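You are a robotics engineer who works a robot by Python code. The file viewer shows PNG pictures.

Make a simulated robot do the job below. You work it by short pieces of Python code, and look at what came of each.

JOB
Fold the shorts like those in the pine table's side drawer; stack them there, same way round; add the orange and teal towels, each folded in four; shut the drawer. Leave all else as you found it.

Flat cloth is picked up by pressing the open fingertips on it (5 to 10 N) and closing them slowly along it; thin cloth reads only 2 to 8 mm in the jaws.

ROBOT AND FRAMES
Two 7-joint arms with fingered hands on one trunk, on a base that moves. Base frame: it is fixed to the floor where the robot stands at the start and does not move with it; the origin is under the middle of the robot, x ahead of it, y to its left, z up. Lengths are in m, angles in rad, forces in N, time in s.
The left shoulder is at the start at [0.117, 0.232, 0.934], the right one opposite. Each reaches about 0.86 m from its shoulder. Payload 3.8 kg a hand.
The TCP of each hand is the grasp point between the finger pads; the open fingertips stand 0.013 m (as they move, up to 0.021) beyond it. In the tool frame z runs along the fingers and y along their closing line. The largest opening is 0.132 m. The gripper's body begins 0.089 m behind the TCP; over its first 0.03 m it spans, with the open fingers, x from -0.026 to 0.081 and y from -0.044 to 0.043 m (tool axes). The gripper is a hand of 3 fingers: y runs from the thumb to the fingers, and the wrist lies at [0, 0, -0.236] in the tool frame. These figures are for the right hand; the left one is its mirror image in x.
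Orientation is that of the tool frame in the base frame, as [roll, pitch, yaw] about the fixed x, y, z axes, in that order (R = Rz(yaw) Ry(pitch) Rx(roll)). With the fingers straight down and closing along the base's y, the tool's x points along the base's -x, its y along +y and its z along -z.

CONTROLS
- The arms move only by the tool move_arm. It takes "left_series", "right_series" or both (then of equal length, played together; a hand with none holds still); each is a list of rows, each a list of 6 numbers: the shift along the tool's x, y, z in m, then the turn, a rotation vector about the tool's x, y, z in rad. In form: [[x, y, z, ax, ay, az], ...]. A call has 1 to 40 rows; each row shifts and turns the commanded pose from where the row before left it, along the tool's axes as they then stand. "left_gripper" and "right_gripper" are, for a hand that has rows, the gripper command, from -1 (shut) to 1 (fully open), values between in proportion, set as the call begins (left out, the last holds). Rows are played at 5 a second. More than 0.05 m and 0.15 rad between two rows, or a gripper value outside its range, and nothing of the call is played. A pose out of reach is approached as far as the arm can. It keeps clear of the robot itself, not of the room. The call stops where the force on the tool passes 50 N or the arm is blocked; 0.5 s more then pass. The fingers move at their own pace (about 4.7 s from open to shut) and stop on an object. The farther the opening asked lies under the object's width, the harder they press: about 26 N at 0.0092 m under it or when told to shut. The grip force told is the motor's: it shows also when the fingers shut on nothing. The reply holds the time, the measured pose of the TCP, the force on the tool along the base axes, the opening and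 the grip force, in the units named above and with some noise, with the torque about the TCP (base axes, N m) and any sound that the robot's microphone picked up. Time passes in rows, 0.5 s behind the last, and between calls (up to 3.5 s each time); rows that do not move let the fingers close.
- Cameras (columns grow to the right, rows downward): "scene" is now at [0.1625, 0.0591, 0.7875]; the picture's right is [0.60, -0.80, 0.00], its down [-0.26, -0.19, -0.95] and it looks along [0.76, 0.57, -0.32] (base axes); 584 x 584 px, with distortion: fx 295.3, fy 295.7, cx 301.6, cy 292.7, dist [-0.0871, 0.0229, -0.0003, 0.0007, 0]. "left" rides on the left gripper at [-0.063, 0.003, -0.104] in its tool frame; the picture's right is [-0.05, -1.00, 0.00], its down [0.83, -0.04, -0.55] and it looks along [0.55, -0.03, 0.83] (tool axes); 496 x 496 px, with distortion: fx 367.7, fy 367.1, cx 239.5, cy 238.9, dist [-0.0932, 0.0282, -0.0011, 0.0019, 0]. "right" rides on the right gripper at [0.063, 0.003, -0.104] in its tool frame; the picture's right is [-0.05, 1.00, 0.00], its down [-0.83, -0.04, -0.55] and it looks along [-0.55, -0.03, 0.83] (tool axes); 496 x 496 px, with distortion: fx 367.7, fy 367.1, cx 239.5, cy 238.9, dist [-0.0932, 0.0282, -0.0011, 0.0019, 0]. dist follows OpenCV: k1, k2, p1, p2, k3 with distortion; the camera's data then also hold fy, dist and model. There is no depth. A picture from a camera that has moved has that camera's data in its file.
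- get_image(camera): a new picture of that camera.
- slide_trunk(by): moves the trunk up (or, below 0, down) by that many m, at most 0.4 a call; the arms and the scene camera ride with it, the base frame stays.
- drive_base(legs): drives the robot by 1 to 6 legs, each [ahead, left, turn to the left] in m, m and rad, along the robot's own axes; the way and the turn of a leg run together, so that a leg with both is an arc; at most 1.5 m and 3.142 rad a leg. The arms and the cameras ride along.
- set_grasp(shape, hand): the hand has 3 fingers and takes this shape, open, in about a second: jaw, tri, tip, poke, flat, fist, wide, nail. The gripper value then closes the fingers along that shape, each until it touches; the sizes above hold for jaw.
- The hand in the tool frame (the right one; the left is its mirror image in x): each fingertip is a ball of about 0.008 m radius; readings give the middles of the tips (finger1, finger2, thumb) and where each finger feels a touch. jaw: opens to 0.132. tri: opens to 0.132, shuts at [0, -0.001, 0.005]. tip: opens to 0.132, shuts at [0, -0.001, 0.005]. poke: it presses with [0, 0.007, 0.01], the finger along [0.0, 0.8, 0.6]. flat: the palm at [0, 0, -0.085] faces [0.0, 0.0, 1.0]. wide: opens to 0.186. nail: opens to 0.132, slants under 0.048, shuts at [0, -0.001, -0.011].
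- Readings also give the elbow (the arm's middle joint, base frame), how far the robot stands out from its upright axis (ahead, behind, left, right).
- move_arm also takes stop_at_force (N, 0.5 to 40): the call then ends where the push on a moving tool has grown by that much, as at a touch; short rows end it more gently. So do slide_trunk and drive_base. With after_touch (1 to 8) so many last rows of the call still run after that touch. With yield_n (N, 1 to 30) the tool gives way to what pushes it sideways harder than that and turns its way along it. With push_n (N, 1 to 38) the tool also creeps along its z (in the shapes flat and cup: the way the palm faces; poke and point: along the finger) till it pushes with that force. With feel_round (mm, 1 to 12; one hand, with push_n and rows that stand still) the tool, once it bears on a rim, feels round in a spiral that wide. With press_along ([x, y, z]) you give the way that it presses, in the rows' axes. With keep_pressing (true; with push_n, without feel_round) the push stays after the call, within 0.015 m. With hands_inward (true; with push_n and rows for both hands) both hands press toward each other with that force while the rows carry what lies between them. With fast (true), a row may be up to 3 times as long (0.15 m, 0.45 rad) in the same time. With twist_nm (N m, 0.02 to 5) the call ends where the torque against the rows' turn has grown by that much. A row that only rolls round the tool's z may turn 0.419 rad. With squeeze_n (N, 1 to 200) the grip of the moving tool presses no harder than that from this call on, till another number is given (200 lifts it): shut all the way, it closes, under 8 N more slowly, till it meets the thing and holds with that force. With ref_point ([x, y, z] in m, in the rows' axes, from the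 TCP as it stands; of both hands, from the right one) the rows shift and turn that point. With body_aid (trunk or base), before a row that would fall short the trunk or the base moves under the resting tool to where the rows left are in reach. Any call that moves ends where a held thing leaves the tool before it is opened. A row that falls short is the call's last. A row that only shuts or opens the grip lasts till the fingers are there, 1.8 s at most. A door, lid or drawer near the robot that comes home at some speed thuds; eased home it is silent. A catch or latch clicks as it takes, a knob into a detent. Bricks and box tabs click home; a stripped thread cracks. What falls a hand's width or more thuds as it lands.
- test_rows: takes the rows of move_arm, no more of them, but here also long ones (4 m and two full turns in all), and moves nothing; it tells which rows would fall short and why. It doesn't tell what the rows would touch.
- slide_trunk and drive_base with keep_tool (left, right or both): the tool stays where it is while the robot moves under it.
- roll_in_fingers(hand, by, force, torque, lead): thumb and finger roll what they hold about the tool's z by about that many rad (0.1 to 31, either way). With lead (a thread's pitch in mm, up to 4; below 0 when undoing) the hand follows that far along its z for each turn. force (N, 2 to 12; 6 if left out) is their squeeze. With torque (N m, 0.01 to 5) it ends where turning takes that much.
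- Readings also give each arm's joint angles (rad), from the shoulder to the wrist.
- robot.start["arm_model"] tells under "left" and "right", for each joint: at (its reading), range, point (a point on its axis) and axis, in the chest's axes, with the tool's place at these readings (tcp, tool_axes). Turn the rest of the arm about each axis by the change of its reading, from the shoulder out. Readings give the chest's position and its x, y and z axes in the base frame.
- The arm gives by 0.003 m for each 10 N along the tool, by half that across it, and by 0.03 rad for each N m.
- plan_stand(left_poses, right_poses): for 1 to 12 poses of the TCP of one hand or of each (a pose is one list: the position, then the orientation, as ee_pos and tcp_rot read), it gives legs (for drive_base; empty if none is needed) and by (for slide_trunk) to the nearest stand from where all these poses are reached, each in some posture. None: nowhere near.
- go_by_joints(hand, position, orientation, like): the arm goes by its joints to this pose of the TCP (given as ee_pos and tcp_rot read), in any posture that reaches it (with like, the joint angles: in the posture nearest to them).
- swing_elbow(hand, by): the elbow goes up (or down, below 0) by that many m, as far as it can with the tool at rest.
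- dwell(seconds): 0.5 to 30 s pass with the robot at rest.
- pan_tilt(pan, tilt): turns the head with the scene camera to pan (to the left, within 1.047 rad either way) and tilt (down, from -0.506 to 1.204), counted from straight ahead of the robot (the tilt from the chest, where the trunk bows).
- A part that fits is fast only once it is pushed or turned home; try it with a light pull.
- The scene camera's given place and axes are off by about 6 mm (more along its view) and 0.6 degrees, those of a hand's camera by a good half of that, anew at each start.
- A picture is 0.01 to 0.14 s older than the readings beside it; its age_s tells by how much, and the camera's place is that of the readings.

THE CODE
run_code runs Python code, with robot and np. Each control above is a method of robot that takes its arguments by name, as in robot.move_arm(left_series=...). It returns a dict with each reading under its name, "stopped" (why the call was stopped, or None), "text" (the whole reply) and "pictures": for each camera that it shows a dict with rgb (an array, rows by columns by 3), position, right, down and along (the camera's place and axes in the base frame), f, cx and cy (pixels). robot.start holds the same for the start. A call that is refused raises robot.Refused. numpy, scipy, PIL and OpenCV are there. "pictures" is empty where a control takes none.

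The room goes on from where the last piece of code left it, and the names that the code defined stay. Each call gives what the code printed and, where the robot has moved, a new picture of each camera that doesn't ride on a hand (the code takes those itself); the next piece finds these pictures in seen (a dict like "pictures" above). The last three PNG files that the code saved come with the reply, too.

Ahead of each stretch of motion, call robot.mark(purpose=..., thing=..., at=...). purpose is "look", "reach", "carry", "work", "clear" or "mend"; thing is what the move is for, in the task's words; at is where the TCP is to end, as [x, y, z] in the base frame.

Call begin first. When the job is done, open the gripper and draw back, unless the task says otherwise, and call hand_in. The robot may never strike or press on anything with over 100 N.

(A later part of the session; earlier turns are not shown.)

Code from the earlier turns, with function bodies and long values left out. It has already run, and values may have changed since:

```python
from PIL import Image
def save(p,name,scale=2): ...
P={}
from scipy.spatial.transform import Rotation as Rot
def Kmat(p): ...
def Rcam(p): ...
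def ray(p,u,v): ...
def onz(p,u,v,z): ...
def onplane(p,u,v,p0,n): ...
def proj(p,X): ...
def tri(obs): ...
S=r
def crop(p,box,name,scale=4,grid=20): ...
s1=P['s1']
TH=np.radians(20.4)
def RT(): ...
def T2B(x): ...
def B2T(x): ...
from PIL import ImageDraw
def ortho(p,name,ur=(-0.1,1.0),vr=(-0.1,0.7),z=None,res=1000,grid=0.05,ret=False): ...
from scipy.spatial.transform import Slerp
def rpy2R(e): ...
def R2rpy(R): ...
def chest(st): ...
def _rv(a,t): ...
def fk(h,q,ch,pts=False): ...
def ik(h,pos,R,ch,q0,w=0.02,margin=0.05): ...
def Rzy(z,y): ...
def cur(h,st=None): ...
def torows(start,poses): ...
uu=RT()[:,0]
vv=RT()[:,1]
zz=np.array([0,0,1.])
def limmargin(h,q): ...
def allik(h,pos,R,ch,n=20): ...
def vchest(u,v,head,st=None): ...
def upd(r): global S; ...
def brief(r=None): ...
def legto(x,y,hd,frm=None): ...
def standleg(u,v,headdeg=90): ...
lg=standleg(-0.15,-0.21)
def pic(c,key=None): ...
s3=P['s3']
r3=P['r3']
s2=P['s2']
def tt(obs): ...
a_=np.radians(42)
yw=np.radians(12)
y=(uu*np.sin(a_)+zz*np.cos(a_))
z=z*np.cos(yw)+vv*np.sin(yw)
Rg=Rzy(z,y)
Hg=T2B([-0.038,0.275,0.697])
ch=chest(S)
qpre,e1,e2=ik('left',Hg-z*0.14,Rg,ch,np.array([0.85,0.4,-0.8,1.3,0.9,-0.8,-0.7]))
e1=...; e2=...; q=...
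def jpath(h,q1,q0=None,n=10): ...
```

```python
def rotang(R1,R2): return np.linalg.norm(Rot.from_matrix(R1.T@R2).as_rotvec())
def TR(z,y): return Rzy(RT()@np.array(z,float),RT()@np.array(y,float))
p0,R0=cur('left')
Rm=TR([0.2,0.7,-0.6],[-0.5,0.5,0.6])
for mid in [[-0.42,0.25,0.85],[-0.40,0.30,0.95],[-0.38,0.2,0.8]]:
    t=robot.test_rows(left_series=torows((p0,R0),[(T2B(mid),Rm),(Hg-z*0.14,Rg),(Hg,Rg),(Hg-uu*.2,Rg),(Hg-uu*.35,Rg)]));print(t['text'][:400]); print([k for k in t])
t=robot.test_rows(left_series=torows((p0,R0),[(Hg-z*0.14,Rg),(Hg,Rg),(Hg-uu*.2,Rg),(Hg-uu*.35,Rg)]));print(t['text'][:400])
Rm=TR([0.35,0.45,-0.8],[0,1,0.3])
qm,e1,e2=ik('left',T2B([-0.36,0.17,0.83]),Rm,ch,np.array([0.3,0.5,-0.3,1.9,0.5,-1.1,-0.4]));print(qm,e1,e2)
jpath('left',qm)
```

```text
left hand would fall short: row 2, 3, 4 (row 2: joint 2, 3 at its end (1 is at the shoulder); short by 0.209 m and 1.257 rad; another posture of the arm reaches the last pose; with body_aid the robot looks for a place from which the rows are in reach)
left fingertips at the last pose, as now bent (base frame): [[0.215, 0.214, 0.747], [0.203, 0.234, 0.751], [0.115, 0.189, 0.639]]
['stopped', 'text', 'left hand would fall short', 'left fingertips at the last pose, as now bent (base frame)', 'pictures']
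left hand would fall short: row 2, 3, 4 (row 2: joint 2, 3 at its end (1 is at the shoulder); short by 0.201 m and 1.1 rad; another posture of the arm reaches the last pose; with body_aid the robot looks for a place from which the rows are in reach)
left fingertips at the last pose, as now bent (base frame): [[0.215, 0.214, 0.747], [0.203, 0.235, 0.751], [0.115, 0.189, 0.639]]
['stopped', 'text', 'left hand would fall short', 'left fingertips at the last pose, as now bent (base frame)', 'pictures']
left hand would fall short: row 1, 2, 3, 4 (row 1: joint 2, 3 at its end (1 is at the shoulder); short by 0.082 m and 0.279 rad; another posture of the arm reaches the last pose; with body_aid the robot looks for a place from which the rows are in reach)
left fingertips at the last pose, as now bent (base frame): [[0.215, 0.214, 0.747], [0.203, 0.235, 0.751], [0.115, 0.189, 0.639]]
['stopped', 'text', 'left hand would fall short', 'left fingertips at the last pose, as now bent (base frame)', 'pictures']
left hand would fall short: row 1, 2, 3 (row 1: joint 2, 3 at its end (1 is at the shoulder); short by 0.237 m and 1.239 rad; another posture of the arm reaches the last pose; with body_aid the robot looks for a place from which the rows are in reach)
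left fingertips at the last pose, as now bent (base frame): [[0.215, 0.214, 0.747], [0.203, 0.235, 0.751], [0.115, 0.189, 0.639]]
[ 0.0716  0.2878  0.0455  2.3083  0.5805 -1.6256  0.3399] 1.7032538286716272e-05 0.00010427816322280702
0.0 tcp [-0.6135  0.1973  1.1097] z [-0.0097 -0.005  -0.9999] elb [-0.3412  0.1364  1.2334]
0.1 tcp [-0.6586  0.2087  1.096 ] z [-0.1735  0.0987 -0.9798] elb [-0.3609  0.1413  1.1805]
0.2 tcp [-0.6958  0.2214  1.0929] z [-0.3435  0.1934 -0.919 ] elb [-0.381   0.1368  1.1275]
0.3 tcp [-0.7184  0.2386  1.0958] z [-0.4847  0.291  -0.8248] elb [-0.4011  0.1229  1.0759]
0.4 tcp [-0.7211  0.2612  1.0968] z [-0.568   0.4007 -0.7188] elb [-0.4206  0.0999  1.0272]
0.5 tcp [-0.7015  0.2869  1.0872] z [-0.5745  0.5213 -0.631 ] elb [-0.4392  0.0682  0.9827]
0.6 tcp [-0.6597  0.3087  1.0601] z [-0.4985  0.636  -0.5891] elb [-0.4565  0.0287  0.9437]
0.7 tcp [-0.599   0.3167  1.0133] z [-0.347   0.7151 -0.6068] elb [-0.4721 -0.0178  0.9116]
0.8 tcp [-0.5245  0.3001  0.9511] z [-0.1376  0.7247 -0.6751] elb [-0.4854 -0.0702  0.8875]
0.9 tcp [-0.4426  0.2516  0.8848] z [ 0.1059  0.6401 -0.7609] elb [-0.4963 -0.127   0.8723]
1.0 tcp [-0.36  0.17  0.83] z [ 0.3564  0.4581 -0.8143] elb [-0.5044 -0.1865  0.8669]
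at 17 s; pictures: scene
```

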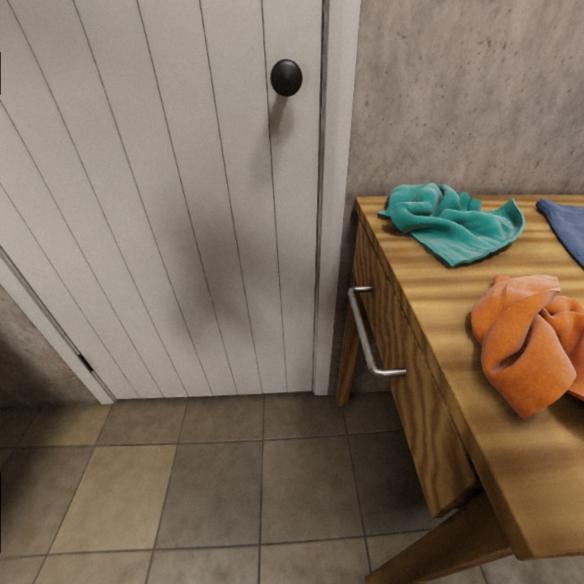

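```python
def L(x): return [float(a) for a in x]
def path(start,wps,ds=0.04,da=0.12,n=None,ease=True,smooth=True):
    """poses along waypoints (pos,R), corners rounded, even pace with eased ends"""
    Pn=[start[0]]+[w[0] for w in wps];Rn=[start[1]]+[w[1] for w in wps]
    seg=[max(np.linalg.norm(Pn[i+1]-Pn[i])/ds,rotang(Rn[i],Rn[i+1])/da,1e-3) for i in range(len(wps))]
    cum=np.r_[0,np.cumsum(seg)];tot=cum[-1]
    if n is None: n=max(1,int(np.ceil(tot+(1.0 if ease and tot>2 else 0))))
    w=np.ones(n)
    if ease and n>=4: w[0]=w[-1]=0.5
    s=np.cumsum(w)/w.sum()*tot; s[-1]=tot
    sl=Slerp(cum,Rot.from_matrix(np.array(Rn)));Pn=np.array(Pn)
    out=[]
    for i,t in enumerate(s):
        t=min(t,tot); f=lambda t_:np.array([np.interp(t_,cum,Pn[:,k]) for k in range(3)])
        hw=min(0.7,t,tot-t) if smooth else 0
        out.append(((f(t-hw)+2*f(t)+f(t+hw))/4,sl(t).as_matrix()))
    return out
def gv(w): return float(np.clip(w/0.132*2-1,-1,1))
CMD={}
def cmd(h):
    p,R=cur(h)
    if h in CMD and np.linalg.norm(CMD[h][0]-p)<0.008 and rotang(CMD[h][1],R)<0.05: return CMD[h]
    return p,R
def play(left=None,right=None,lg=None,rg=None,test=False,quiet=False,**kw):
    """left/right: lists of poses"""
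    a={};n=max(len(x) for x in (left,right) if x is not None)
    for h,ps,g in(('left',left,lg),('right',right,rg)):
        if ps is None: continue
        ps=list(ps)+[ps[-1]]*(n-len(ps)); a[h+'_series']=torows(cmd(h),ps)
        if g is not None and not test: a[h+'_gripper']=g
    if test:
        t=robot.test_rows(**a); print('TEST:',' | '.join(x for x in t['text'].split('\n') if 'fingertips' not in x)); return t
    r=upd(robot.move_arm(**a,**kw))
    for h,ps in(('left',left),('right',right)):
        if ps is None: continue
        if r['stopped'] or 'push_n' in kw or 'yield_n' in kw or 'fell short' in r['text']: CMD.pop(h,None)
        else: CMD[h]=ps[-1]
    if not quiet: brief(r)
    return r
def go(left=None,right=None,lg=None,rg=None,ds=0.04,da=0.12,n=None,smooth=True,**kw):
    """left/right: lists of waypoints"""
    if n is None: n=max(len(path(cmd(h),w,ds,da)) for h,w in(('left',left),('right',right)) if w is not None)
    ps={h:(path(cmd(h),w,ds,da,n=n,smooth=smooth) if w is not None else None) for h,w in(('left',left),('right',right))}
    return play(ps['left'],ps['right'],lg,rg,**kw)
Rm=TR([0.5,0.35,-0.78],[0.5,0.7,0.6])
pm=T2B([-0.30,0.19,0.83])
qm,e1,e2=ik('left',pm,Rm,ch,np.array([0.3,0.6,-0.4,2.0,0.7,-1.2,-0.2]));print(qm,e1,e2)
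jpath('left',qm,n=5)
r=upd(robot.go_by_joints(hand='left',position=L(pm),orientation=L(R2rpy(Rm)),like=L(qm)));brief(r)
t=play(left=[(Hg-z*0.08,Rg),(Hg,Rg),(Hg-uu*.2,Rg),(Hg-uu*.38,Rg)],test=True)
```

```text
[ 0.2457  0.6214 -0.2452  2.1665  0.8577 -1.351   0.034 ] 6.514486619803124e-06 3.068543096337889e-05
0.0 tcp [-0.6135  0.1973  1.1097] z [-0.0097 -0.005  -0.9999] elb [-0.3412  0.1364  1.2334]
0.2 tcp [-0.7239  0.2341  1.1433] z [-0.4431  0.2801 -0.8516] elb [-0.3968  0.1409  1.1464]
0.4 tcp [-0.7404  0.2957  1.2075] z [-0.6708  0.5457 -0.5022] elb [-0.4512  0.1143  1.0623]
0.6 tcp [-0.632   0.3761  1.1882] z [-0.4644  0.8282 -0.3137] elb [-0.5021  0.0584  0.99  ]
0.8 tcp [-0.4556  0.3736  1.026 ] z [ 0.0325  0.8527 -0.5214] elb [-0.5476 -0.0222  0.938 ]
1.0 tcp [-0.3   0.19  0.83] z [ 0.5049  0.3534 -0.7875] elb [-0.5855 -0.1204  0.9143]
t 22.5 stopped: None
  left T [-0.2993  0.1899  0.8304] F [ 0.7607  0.0372 -0.8   ] w 0.1318 gf 0.0 q [0.25, 0.639, -0.262, 2.164, 0.862, -1.333, 0.049]
  right T [-0.1698  0.2169  1.1691] F [-0.0697 -0.1875  0.    ] w 0.1318 gf 0.0 q [1.909, 0.482, -0.948, 1.321, 1.719, -1.965, -0.253]
  base T [-0.1688 -0.2178] head 86.4 chest z 1.1808
   stops so far 1
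TEST: every row is in reach
at 23 s; pictures: scene
```

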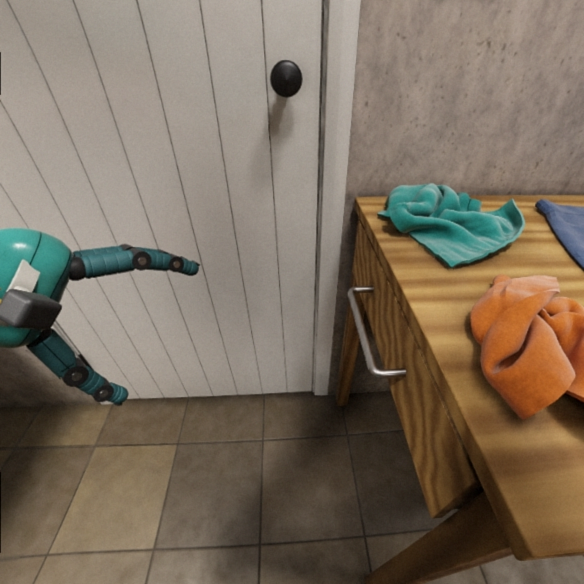

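```python
P['l4']=pic('left')
r=go(left=[(Hg-z*0.13,Rg),(Hg-z*0.05,Rg)],lg=gv(0.042),n=14)
print(S['left_fingertips'])
p=pic('left','l5');s=pic('scene','s5')
def overlay(p,pts,name,scale=2,box=None,lines=None):
    box=box or (0,0,p['rgb'].shape[1],p['rgb'].shape[0])
    im=Image.fromarray(p['rgb']).crop(box); im=im.resize((im.width*scale,im.height*scale),Image.BICUBIC); d=ImageDraw.Draw(im)
    for i,(u,v) in enumerate(proj(p,pts)):
        x,y=(u-box[0]+.5)*scale,(v-box[1]+.5)*scale; d.ellipse([x-3,y-3,x+3,y+3],outline='red'); d.text((x+4,y),str(i),fill='yellow')
    im.save(name)
def tips(h):
    p,R=cur(h); return p+np.array(S[h+'_fingertips'])@R.T
hp=[T2B([-0.038,v,0.697]) for v in (0.21,0.25,0.275,0.3,0.35,0.39)]+[T2B([0.005,0.21,0.697]),T2B([0.005,0.39,0.697])]
overlay(p,hp+list(tips('left')),'a.png');overlay(s,hp+list(tips('left')),'b.png',4,(200,200,450,450))
```

```text
t 25.8 stopped: None
  left T [-0.0751  0.2648  0.7303] F [ 0.6801 -0.4663 -0.8   ] w 0.0416 gf 0.0 q [0.663, 0.274, -0.667, 1.314, 1.047, -0.834, -0.904]
  right T [-0.17    0.2168  1.1693] F [-0.1286 -0.0589  0.2   ] w 0.1318 gf 0.0 q [1.909, 0.482, -0.948, 1.323, 1.719, -1.965, -0.253]
  base T [-0.1688 -0.2178] head 86.4 chest z 1.1807
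   left joints allow a turn about the tool's z of [2.269, -2.967]
   stops so far 1
[[-0.0117, 0.0295, 0.0047], [0.0121, 0.029, 0.0055], [-0.0003, -0.03, 0.0043]]
at 26 s; pictures: scene, a.png, b.png
```

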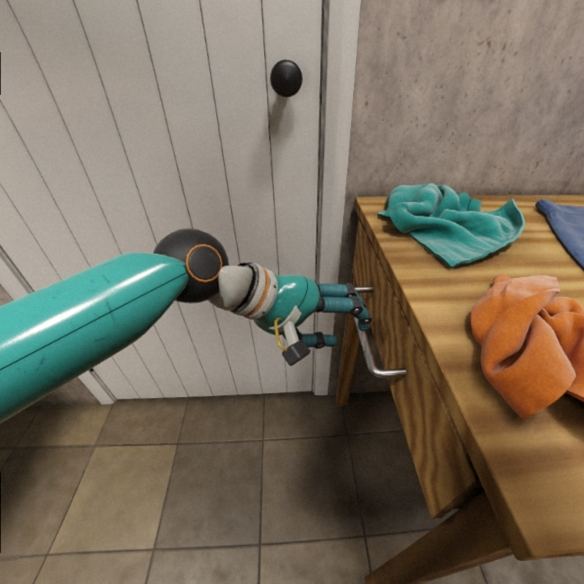

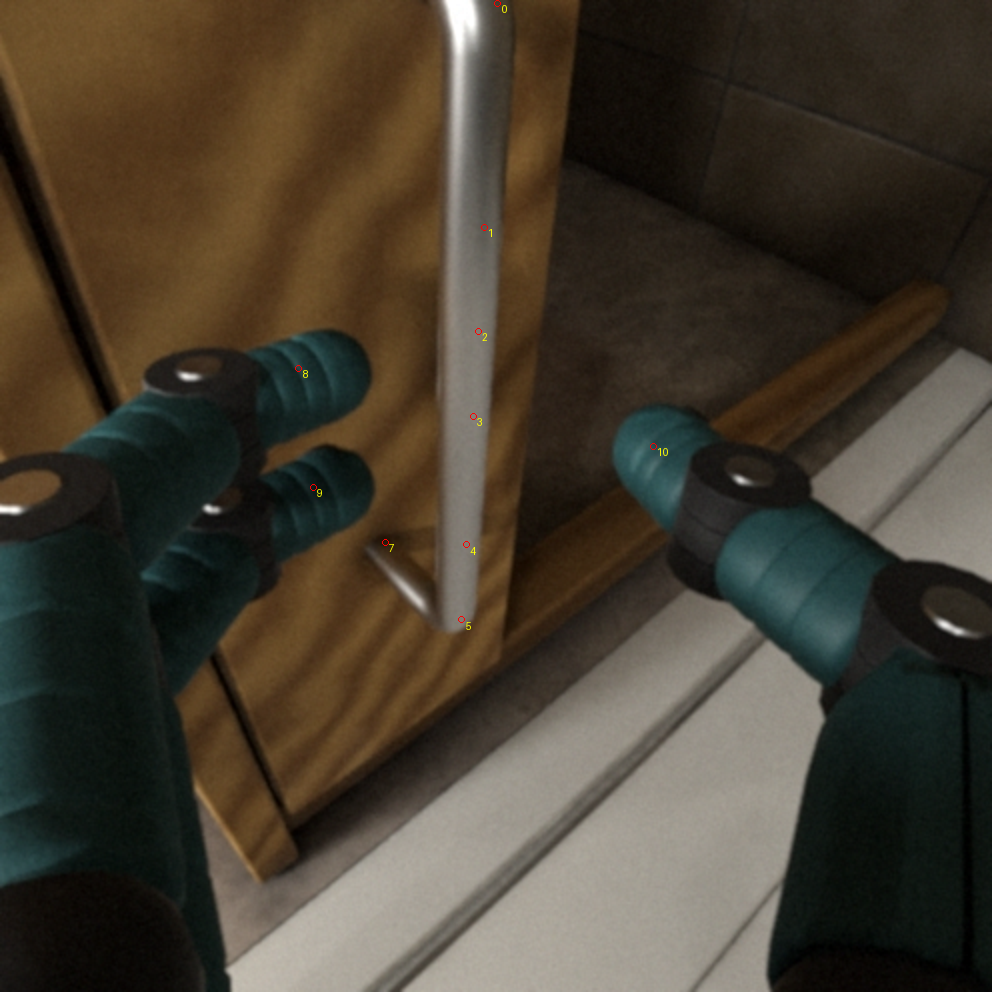

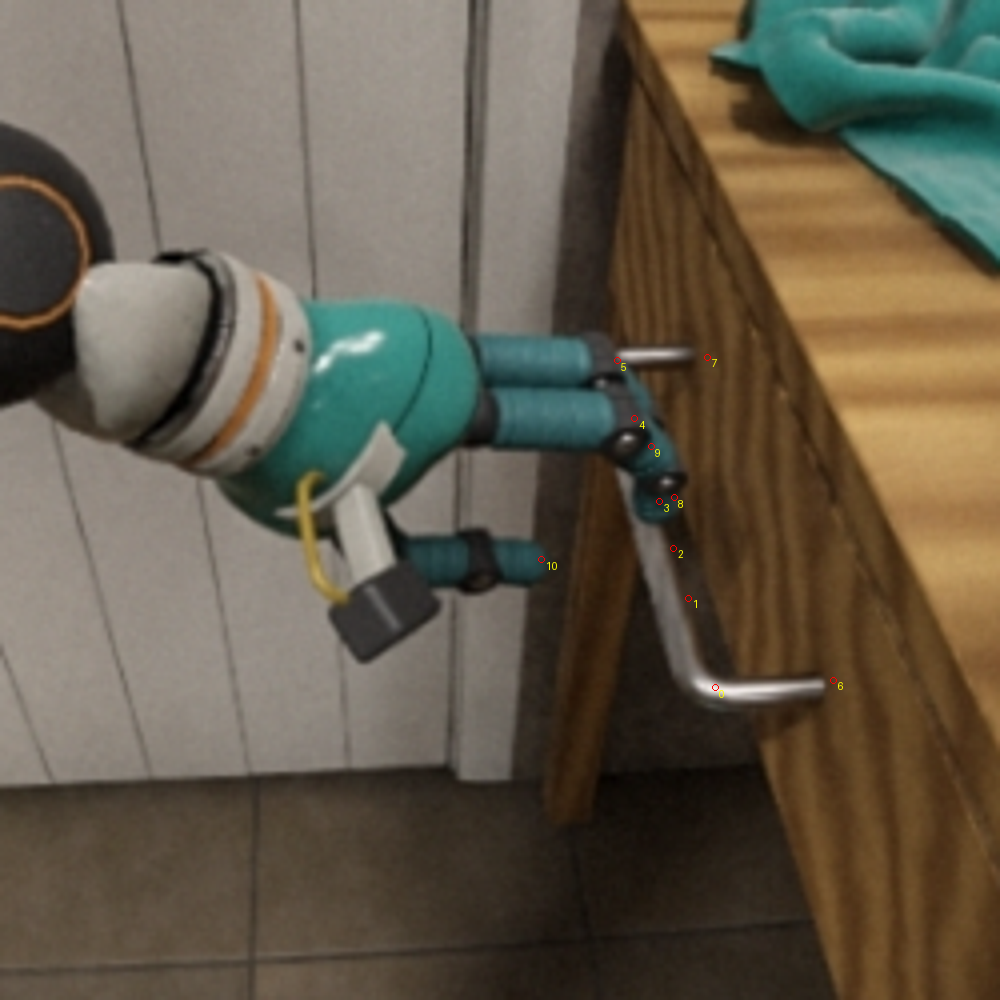

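```python
Hg=Hg+Rg[:,1]*0.002
r=go(left=[(Hg+z*0.007,Rg)],lg=gv(0.028),n=5,stop_at_force=6)
if not r['stopped']:
    r=play(left=[cmd('left')]*2,lg=-1)
print(r['text'])
save(pic('left'),'a.png',1)
```

```text
t 28.6 stopped: None
  left T [-0.0325  0.2766  0.6935] F [ 0.5515 -0.5252 -1.    ] w 0.0291 gf 0.1 q [0.745, 0.126, -0.684, 1.014, 1.101, -0.724, -1.047]
  right T [-0.1701  0.2169  1.1693] F [-0.316   0.0108  0.2   ] w 0.1318 gf 0.0 q [1.909, 0.482, -0.948, 1.323, 1.719, -1.965, -0.253]
  base T [-0.1688 -0.2178] head 86.4 chest z 1.1807
   left joints allow a turn about the tool's z of [2.094, -3.142]
   stops so far 1
t 30.7 stopped: None
  left T [-0.0315  0.2766  0.6934] F [ 1.1488 -0.6406 -1.    ] w 0.0 gf 12.1 q [0.745, 0.126, -0.684, 1.012, 1.101, -0.724, -1.047]
  right T [-0.1698  0.217   1.1692] F [-0.0697 -0.1875  0.1   ] w 0.1318 gf 0.2 q [1.909, 0.482, -0.948, 1.323, 1.719, -1.965, -0.253]
  base T [-0.1688 -0.2178] head 86.4 chest z 1.1807
   left_mean force [0.77, -0.22, -0.85]
   right_mean force [-0.1, -0.17, 0.19]
   left joints allow a turn about the tool's z of [2.094, -3.142]
   stops so far 1
time_s: 30.7
left_ee_pos: [0.493, 0.3303, 0.6934]
left_tcp_rot: [2.295, -0.14, 2.084]
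left_wrist_force: [1.3, -0.2, -1.0]
left_mean force: [0.77, -0.22, -0.85]
left_moment: [0.13, -0.03, 0.08]
left_grip_width: 0.0
left_grip_force: 12.1
left_shape: jaw
left_fingertips: [[-0.0128, 0.0035, 0.0044], [0.0128, 0.0035, 0.0039], [-0.0001, -0.0006, 0.0023]]
left_joint angles: [0.745, 0.126, -0.684, 1.012, 1.101, -0.724, -1.047]
left_elbow: [0.2499, -0.0481, 0.9231]
right_ee_pos: [0.3842, 0.2262, 1.1692]
right_tcp_rot: [3.14, 0.005, -1.277]
right_wrist_force: [0.0, -0.2, 0.1]
right_mean force: [-0.1, -0.17, 0.19]
right_moment: [0.03, 0.0, 0.0]
right_grip_width: 0.1318
right_grip_force: 0.2
right_shape: jaw
right_fingertips: [[0.0125, 0.0738, 0.005], [-0.0117, 0.0738, 0.0051], [0.0003, -0.075, 0.0031]]
right_joint angles: [1.909, 0.482, -0.948, 1.323, 1.719, -1.965, -0.253]
right_elbow: [0.6589, 0.2071, 1.2861]
left joints allow a turn about the tool's z of: [2.094, -3.142]
trunk travel left (down, up): [-0.477, 0.004]
robot x, y, heading: [0.5367, -0.181, 1.864]
stands out: [0.53, 0.28, 0.31, 0.31]
chest position: [0.5401, -0.1997, 1.1807]
chest axes: [[-0.2885, 0.9472, -0.1402], [-0.9566, -0.2914, 0.0001], [-0.0408, 0.1341, 0.9901]]
head pan, tilt: [0.002, 0.698]
stops so far: 1
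at 31 s; pictures: scene, a.png
```

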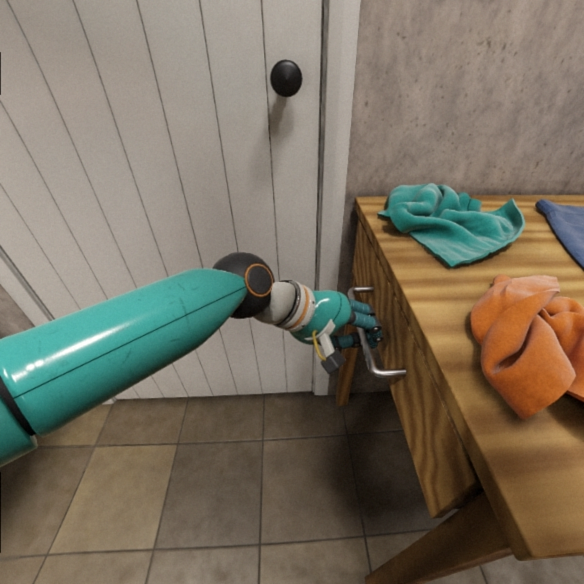

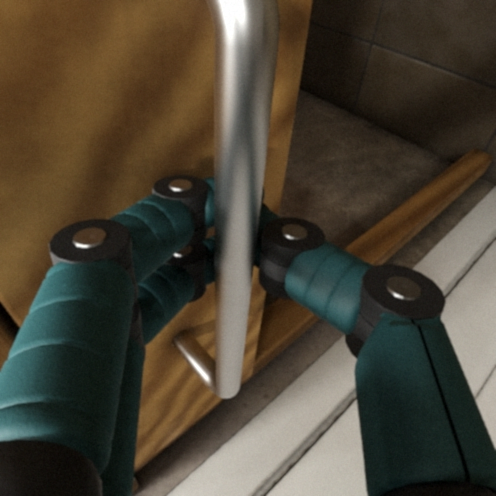

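```python
robot.mark(purpose="work",thing="side drawer (pull open)",at=L(Hg-uu*0.25))
p0,R0=cmd('left')
ps=[(p0-uu*d,R0) for d in np.cumsum([0.004,0.006,0.01,0.015]+[0.02]*10+[0.01,0.005])]
r=play(left=ps,yield_n=8)
print(S['left_fingertips'])
save(pic('scene','s6'),'a.png');save(pic('right','r6'),'b.png')
```

```text
t 34.3 stopped: None
  left T [-0.2757  0.277   0.6934] F [11.6122  3.6833 -0.7   ] w 0.0 gf 26.2 q [0.501, 0.56, -0.475, 1.262, 1.475, -0.934, -1.412]
  right T [-0.1691  0.2174  1.1691] F [-0.1634 -0.1526  0.1   ] w 0.1318 gf 0.0 q [1.909, 0.483, -0.948, 1.323, 1.719, -1.965, -0.253]
  base T [-0.1688 -0.2178] head 86.4 chest z 1.1805
   left_touch [None, [0.0105, 0.0082, -0.0027], None]
   left joints allow a turn about the tool's z of [1.571, -4.538]
   stops so far 1
[[-0.0128, 0.0035, 0.0044], [0.0122, 0.0047, 0.0055], [-0.0004, 0.001, 0.0014]]
at 34 s; pictures: scene, a.png, b.png
```

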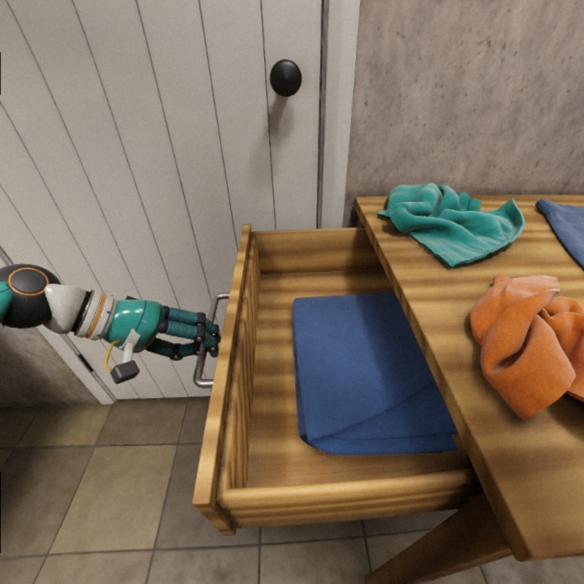

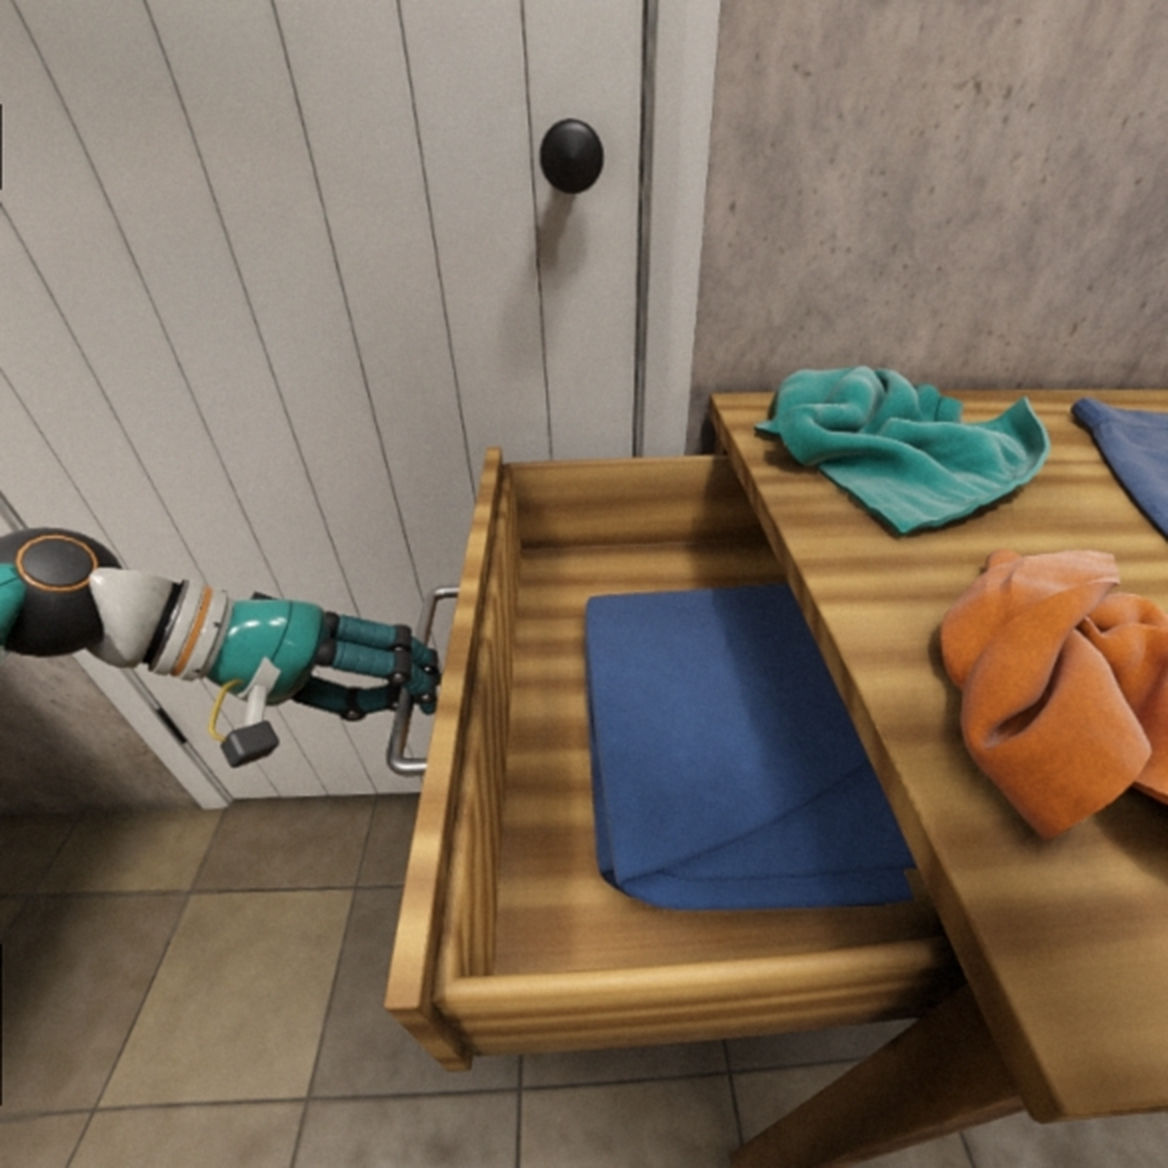

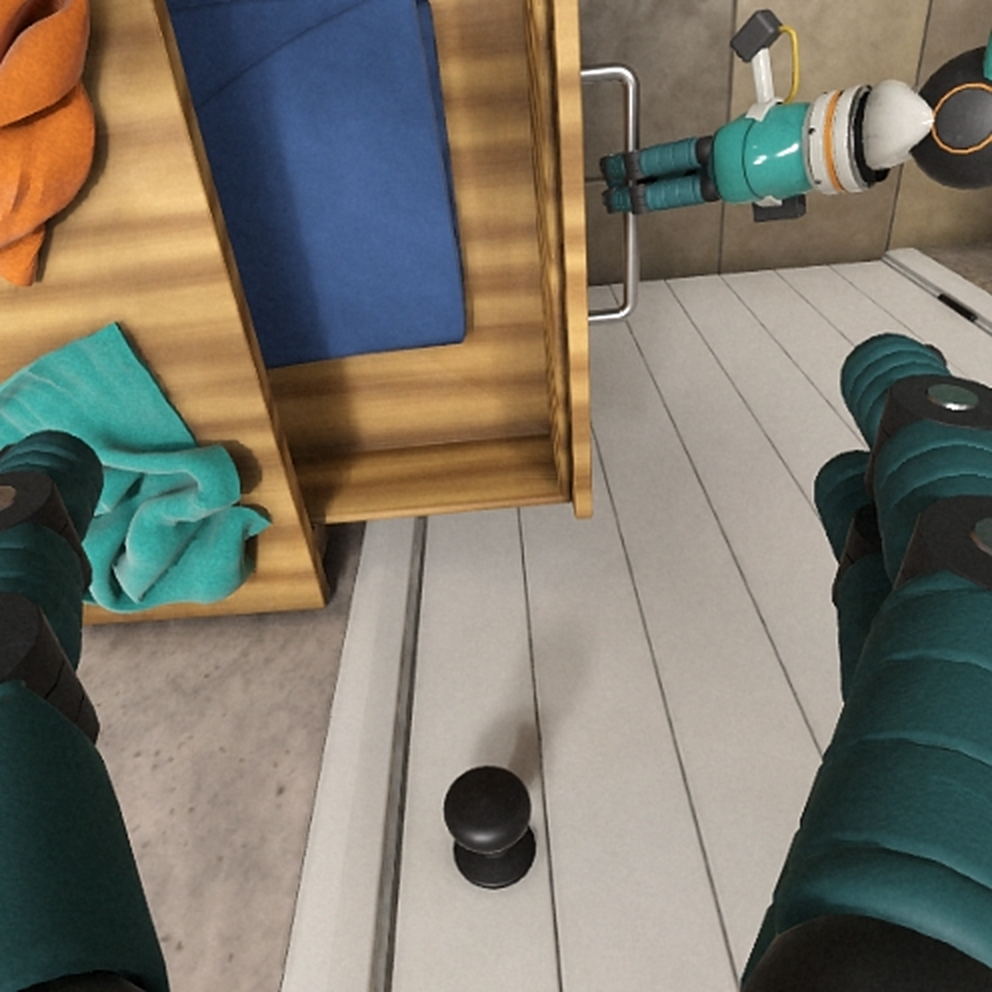

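```python
p0,R0=cmd('left')
ps=[(p0-uu*d,R0) for d in np.cumsum([0.01]*19)]
play(left=ps,test=True)
robot.mark(purpose="work",thing="side drawer (pull open)",at=L(ps[-1][0]))
r=play(left=ps,yield_n=8,stop_at_force=12)
save(pic('scene','s7'),'a.png');save(pic('right','r7'),'b.png')
```

```text
TEST: every row is in reach
t 42.4 stopped: None
  left T [-0.4662  0.2772  0.6928] F [11.1459  3.0032 -0.6   ] w 0.0 gf 25.7 q [0.492, 0.726, -0.26, 0.915, 1.74, -1.22, -1.871]
  right T [-0.1691  0.2173  1.1691] F [-0.2812  0.1046  0.2   ] w 0.1318 gf 0.1 q [1.909, 0.482, -0.948, 1.323, 1.719, -1.965, -0.253]
  base T [-0.1688 -0.2178] head 86.4 chest z 1.1805
   left_touch [None, [0.0099, 0.0094, -0.0031], None]
   left joints allow a turn about the tool's z of [1.047, -4.887]
   stops so far 1
at 42 s; pictures: scene, a.png, b.png
```

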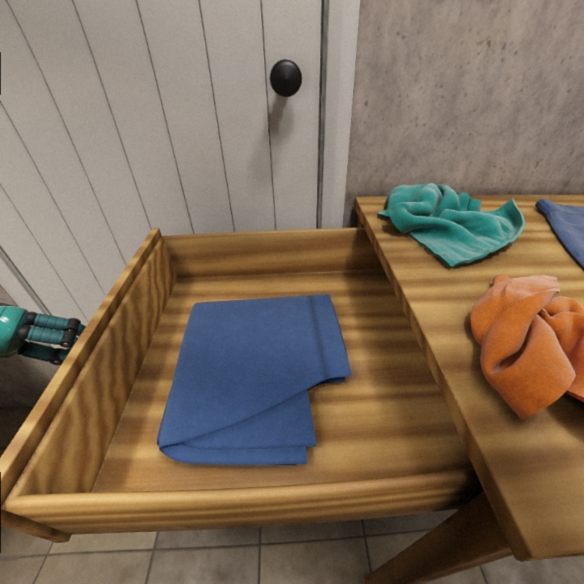

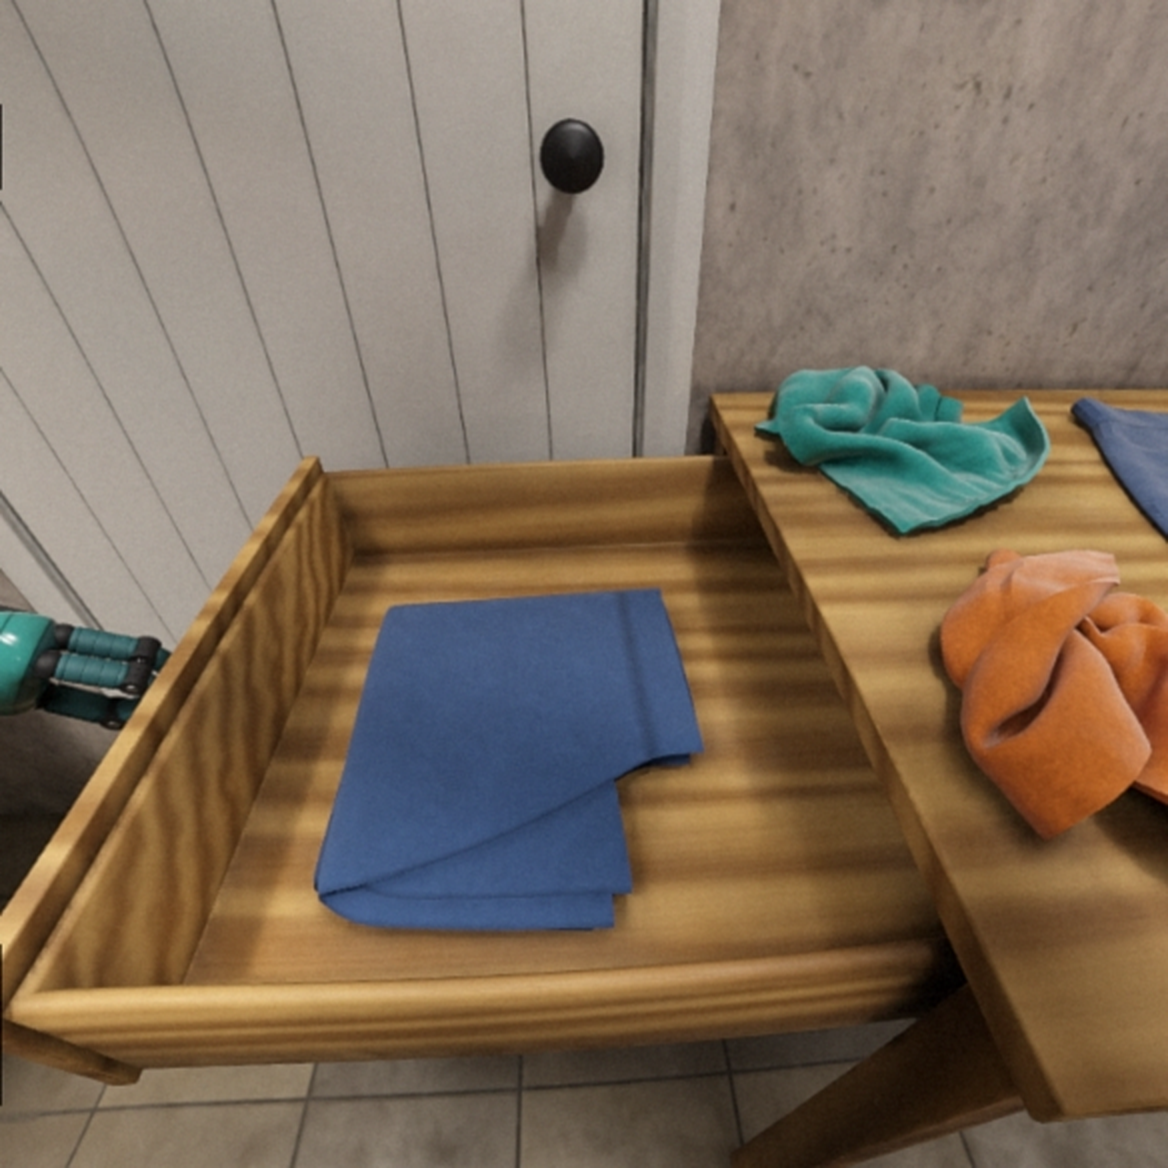

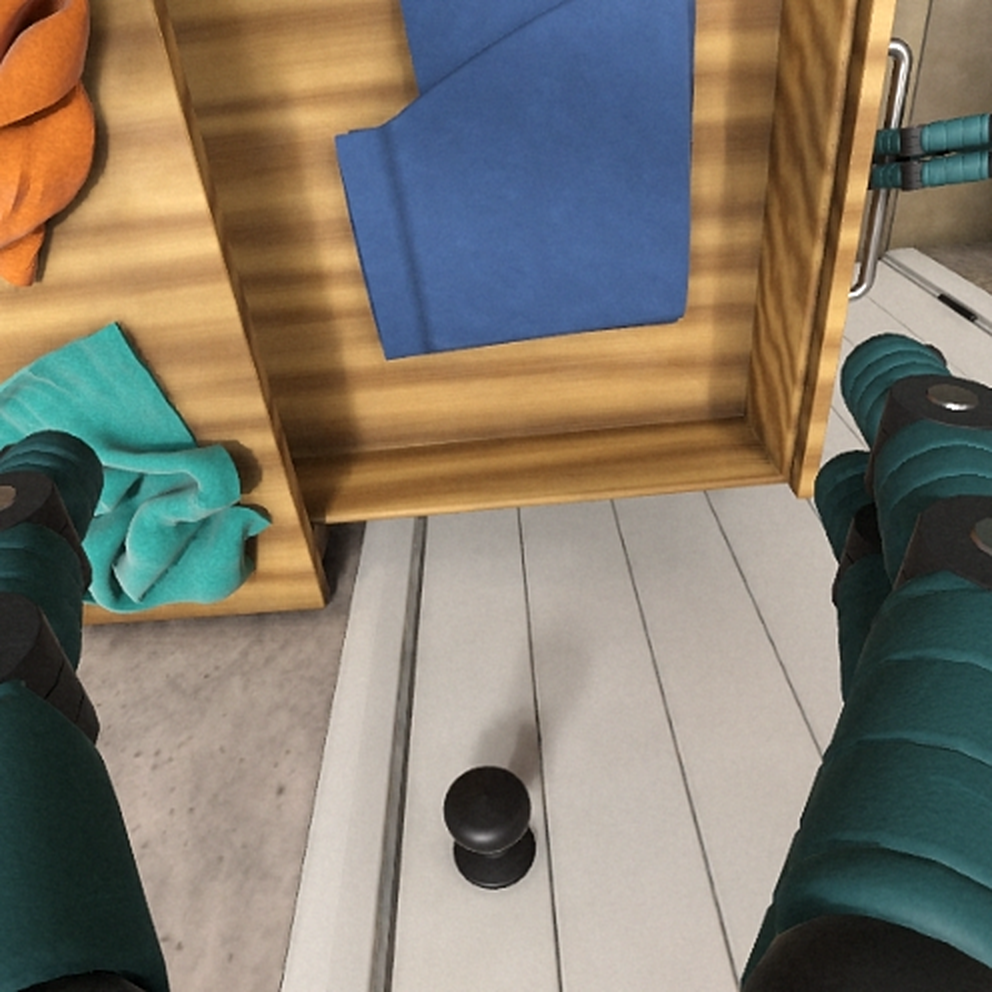

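```python
s7=P['s7'];r7=P['r7']
def enh(p,g=0.7):
    q=dict(p); q['rgb']=(255*(p['rgb']/255.)**g).astype(np.uint8); return q
def avgpic(c,n=6,key=None):
    ps=[pic(c) for i in range(n)]; q=dict(ps[-1]); q['rgb']=np.mean([x['rgb'].astype(float) for x in ps],0).round().astype(np.uint8)
    if key: P[key]=q
    return q
s7=avgpic('scene',6,'s7');r7=avgpic('right',4,'r7')
crop(enh(s7),(140,280,370,480),'a.png',6)
print('waist far',tt([(s7,329.5,294.5),(r7,193.5,179.5)]))
print('waist near',tt([(s7,351,375),(r7,167.5,67.5)]))
print('fold far',tt([(s7,194,303),(r7,342.5,159)]))
print('floor corner',tt([(s7,177,277),(r7,372.5,208)]))
print('front top',tt([(s7,152,229),(r7,406,249)]))
ortho(enh(s7),'o1.png',ur=(-0.5,0.1),vr=(0,0.6),z=0.655,res=1700); ortho(enh(r7),'o2.png',ur=(-0.5,0.1),vr=(0,0.6),z=0.655,res=1700)
```

```text
waist far (array([-0.0686,  0.4277,  0.6561]), [0.0069, 0.0069])
waist near (array([-0.0616,  0.2336,  0.6577]), [0.0059, 0.0059])
fold far (array([-0.3384,  0.4162,  0.6578]), [0.0074, 0.0074])
floor corner (array([-0.4096,  0.5372,  0.6344]), [0.0085, 0.0085])
front top (array([-0.4387,  0.5596,  0.7487]), [0.0098, 0.0098])
at 42 s; pictures: a.png, o1.png, o2.png
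```

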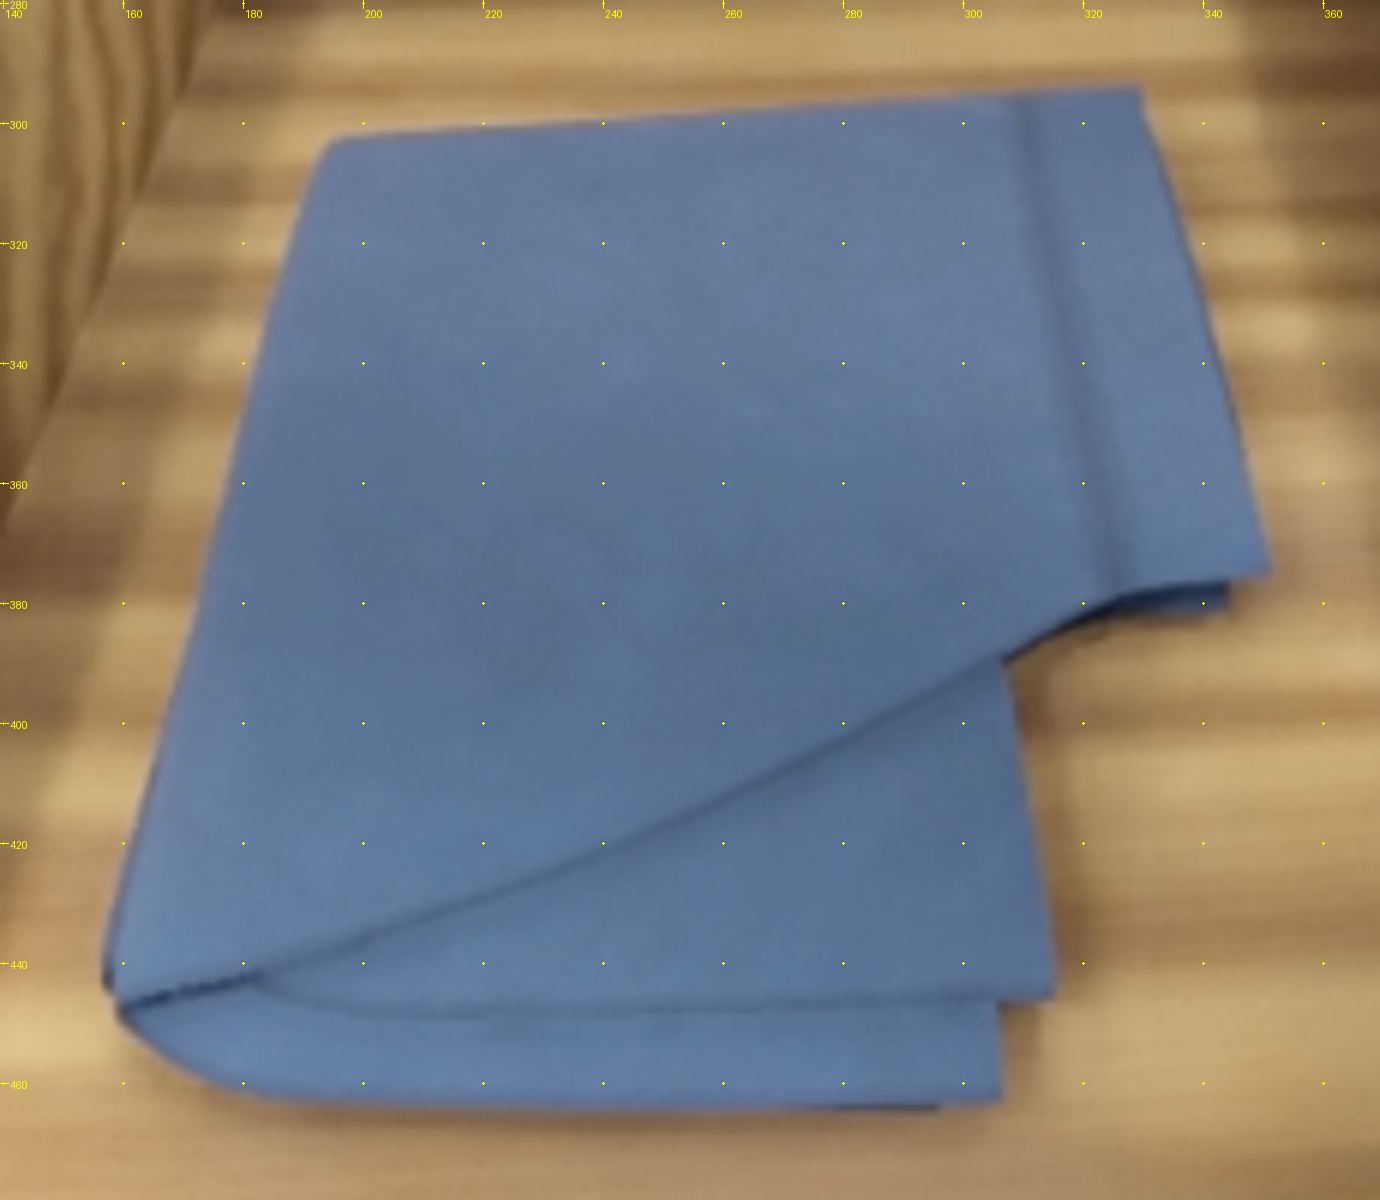

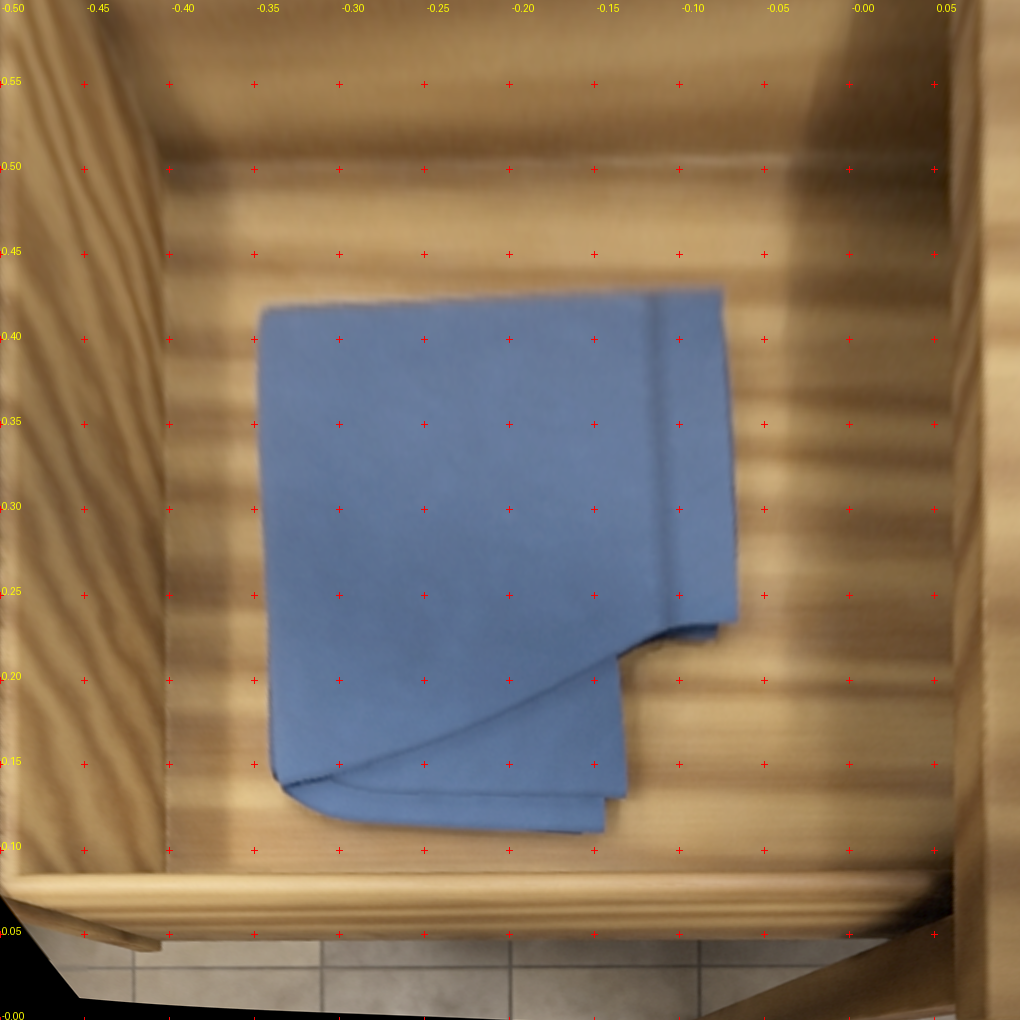

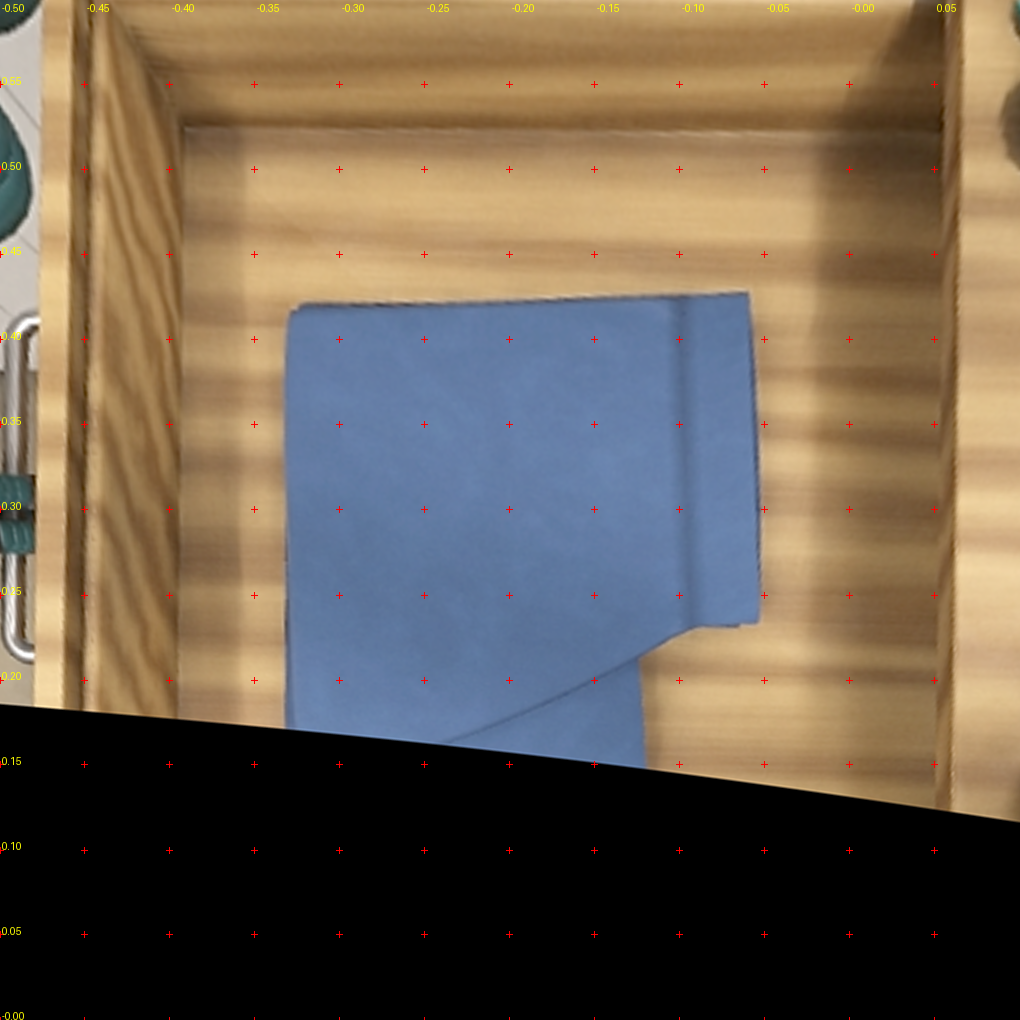

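```python
def HR(h,tilt=0,azi=90,spin=0):
    """fingers down, leaning by tilt (deg) toward table azimuth azi; spin 0: closing along u, thumb inward (robot facing +v); spin turns about vertical"""
    y=np.array([-1.,0,0]) if h=='left' else np.array([1.,0,0])
    R=Rzy([0,0,-1],y); R=Rot.from_euler('z',np.radians(spin)).as_matrix()@R
    d=np.array([np.cos(np.radians(azi)),np.sin(np.radians(azi)),0]); ax=np.cross([0,0,-1.],d)
    return RT()@Rot.from_rotvec(ax*np.radians(tilt)).as_matrix()@R
p0,R0=cmd('left')
robot.mark(purpose="clear",thing="side drawer's handle",at=L(T2B([-0.40,0.22,1.02])))
r=play(left=[(p0+uu*0.004,R0)]+[(p0+uu*0.004,R0)]*3,lg=gv(0.032))
wl=[(p0-R0[:,2]*0.07,R0),(T2B([-0.52,0.23,0.86]),HR('left',40,50,-70)),(T2B([-0.42,0.24,1.04]),HR('left',40,90,0))]
wr=[(T2B([0.05,0.24,1.08]),HR('right',35,90,0))]
# right hand: choose the direction of the half turn that keeps joint 7 in range
for sp in (100,-100):
    w=[(T2B([-0.06,0.23,1.13]),HR('right',18,90,sp))]+wr
    play(right=w,test=True)
play(left=wl,test=True)
```

```text
t 43.6 stopped: None
  left T [-0.4695  0.2756  0.6929] F [ 0.5167 -0.6189 -0.8   ] w 0.0314 gf 0.0 q [0.482, 0.731, -0.255, 0.927, 1.738, -1.215, -1.862]
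  right T [-0.1701  0.2169  1.1694] F [-0.0937  0.0349  0.2   ] w 0.1318 gf 0.0 q [1.909, 0.483, -0.948, 1.323, 1.719, -1.965, -0.253]
  base T [-0.1689 -0.2178] head 86.4 chest z 1.1807
   left_mean force [2.26, 0.88, -1.12]
   right_mean force [-0.16, -0.03, 0.11]
   left joints allow a turn about the tool's z of [1.047, -4.887]
   stops so far 1
TEST: every row is in reach
TEST: right hand would fall short: row 2 (row 2: joint 3, 7 at its end (1 is at the shoulder); short by 0.011 m and 0.157 rad; another posture of the arm reaches the last pose; with body_aid the robot looks for a place from which the rows are in reach)
TEST: every row is in reach
at 44 s; pictures: scene
```

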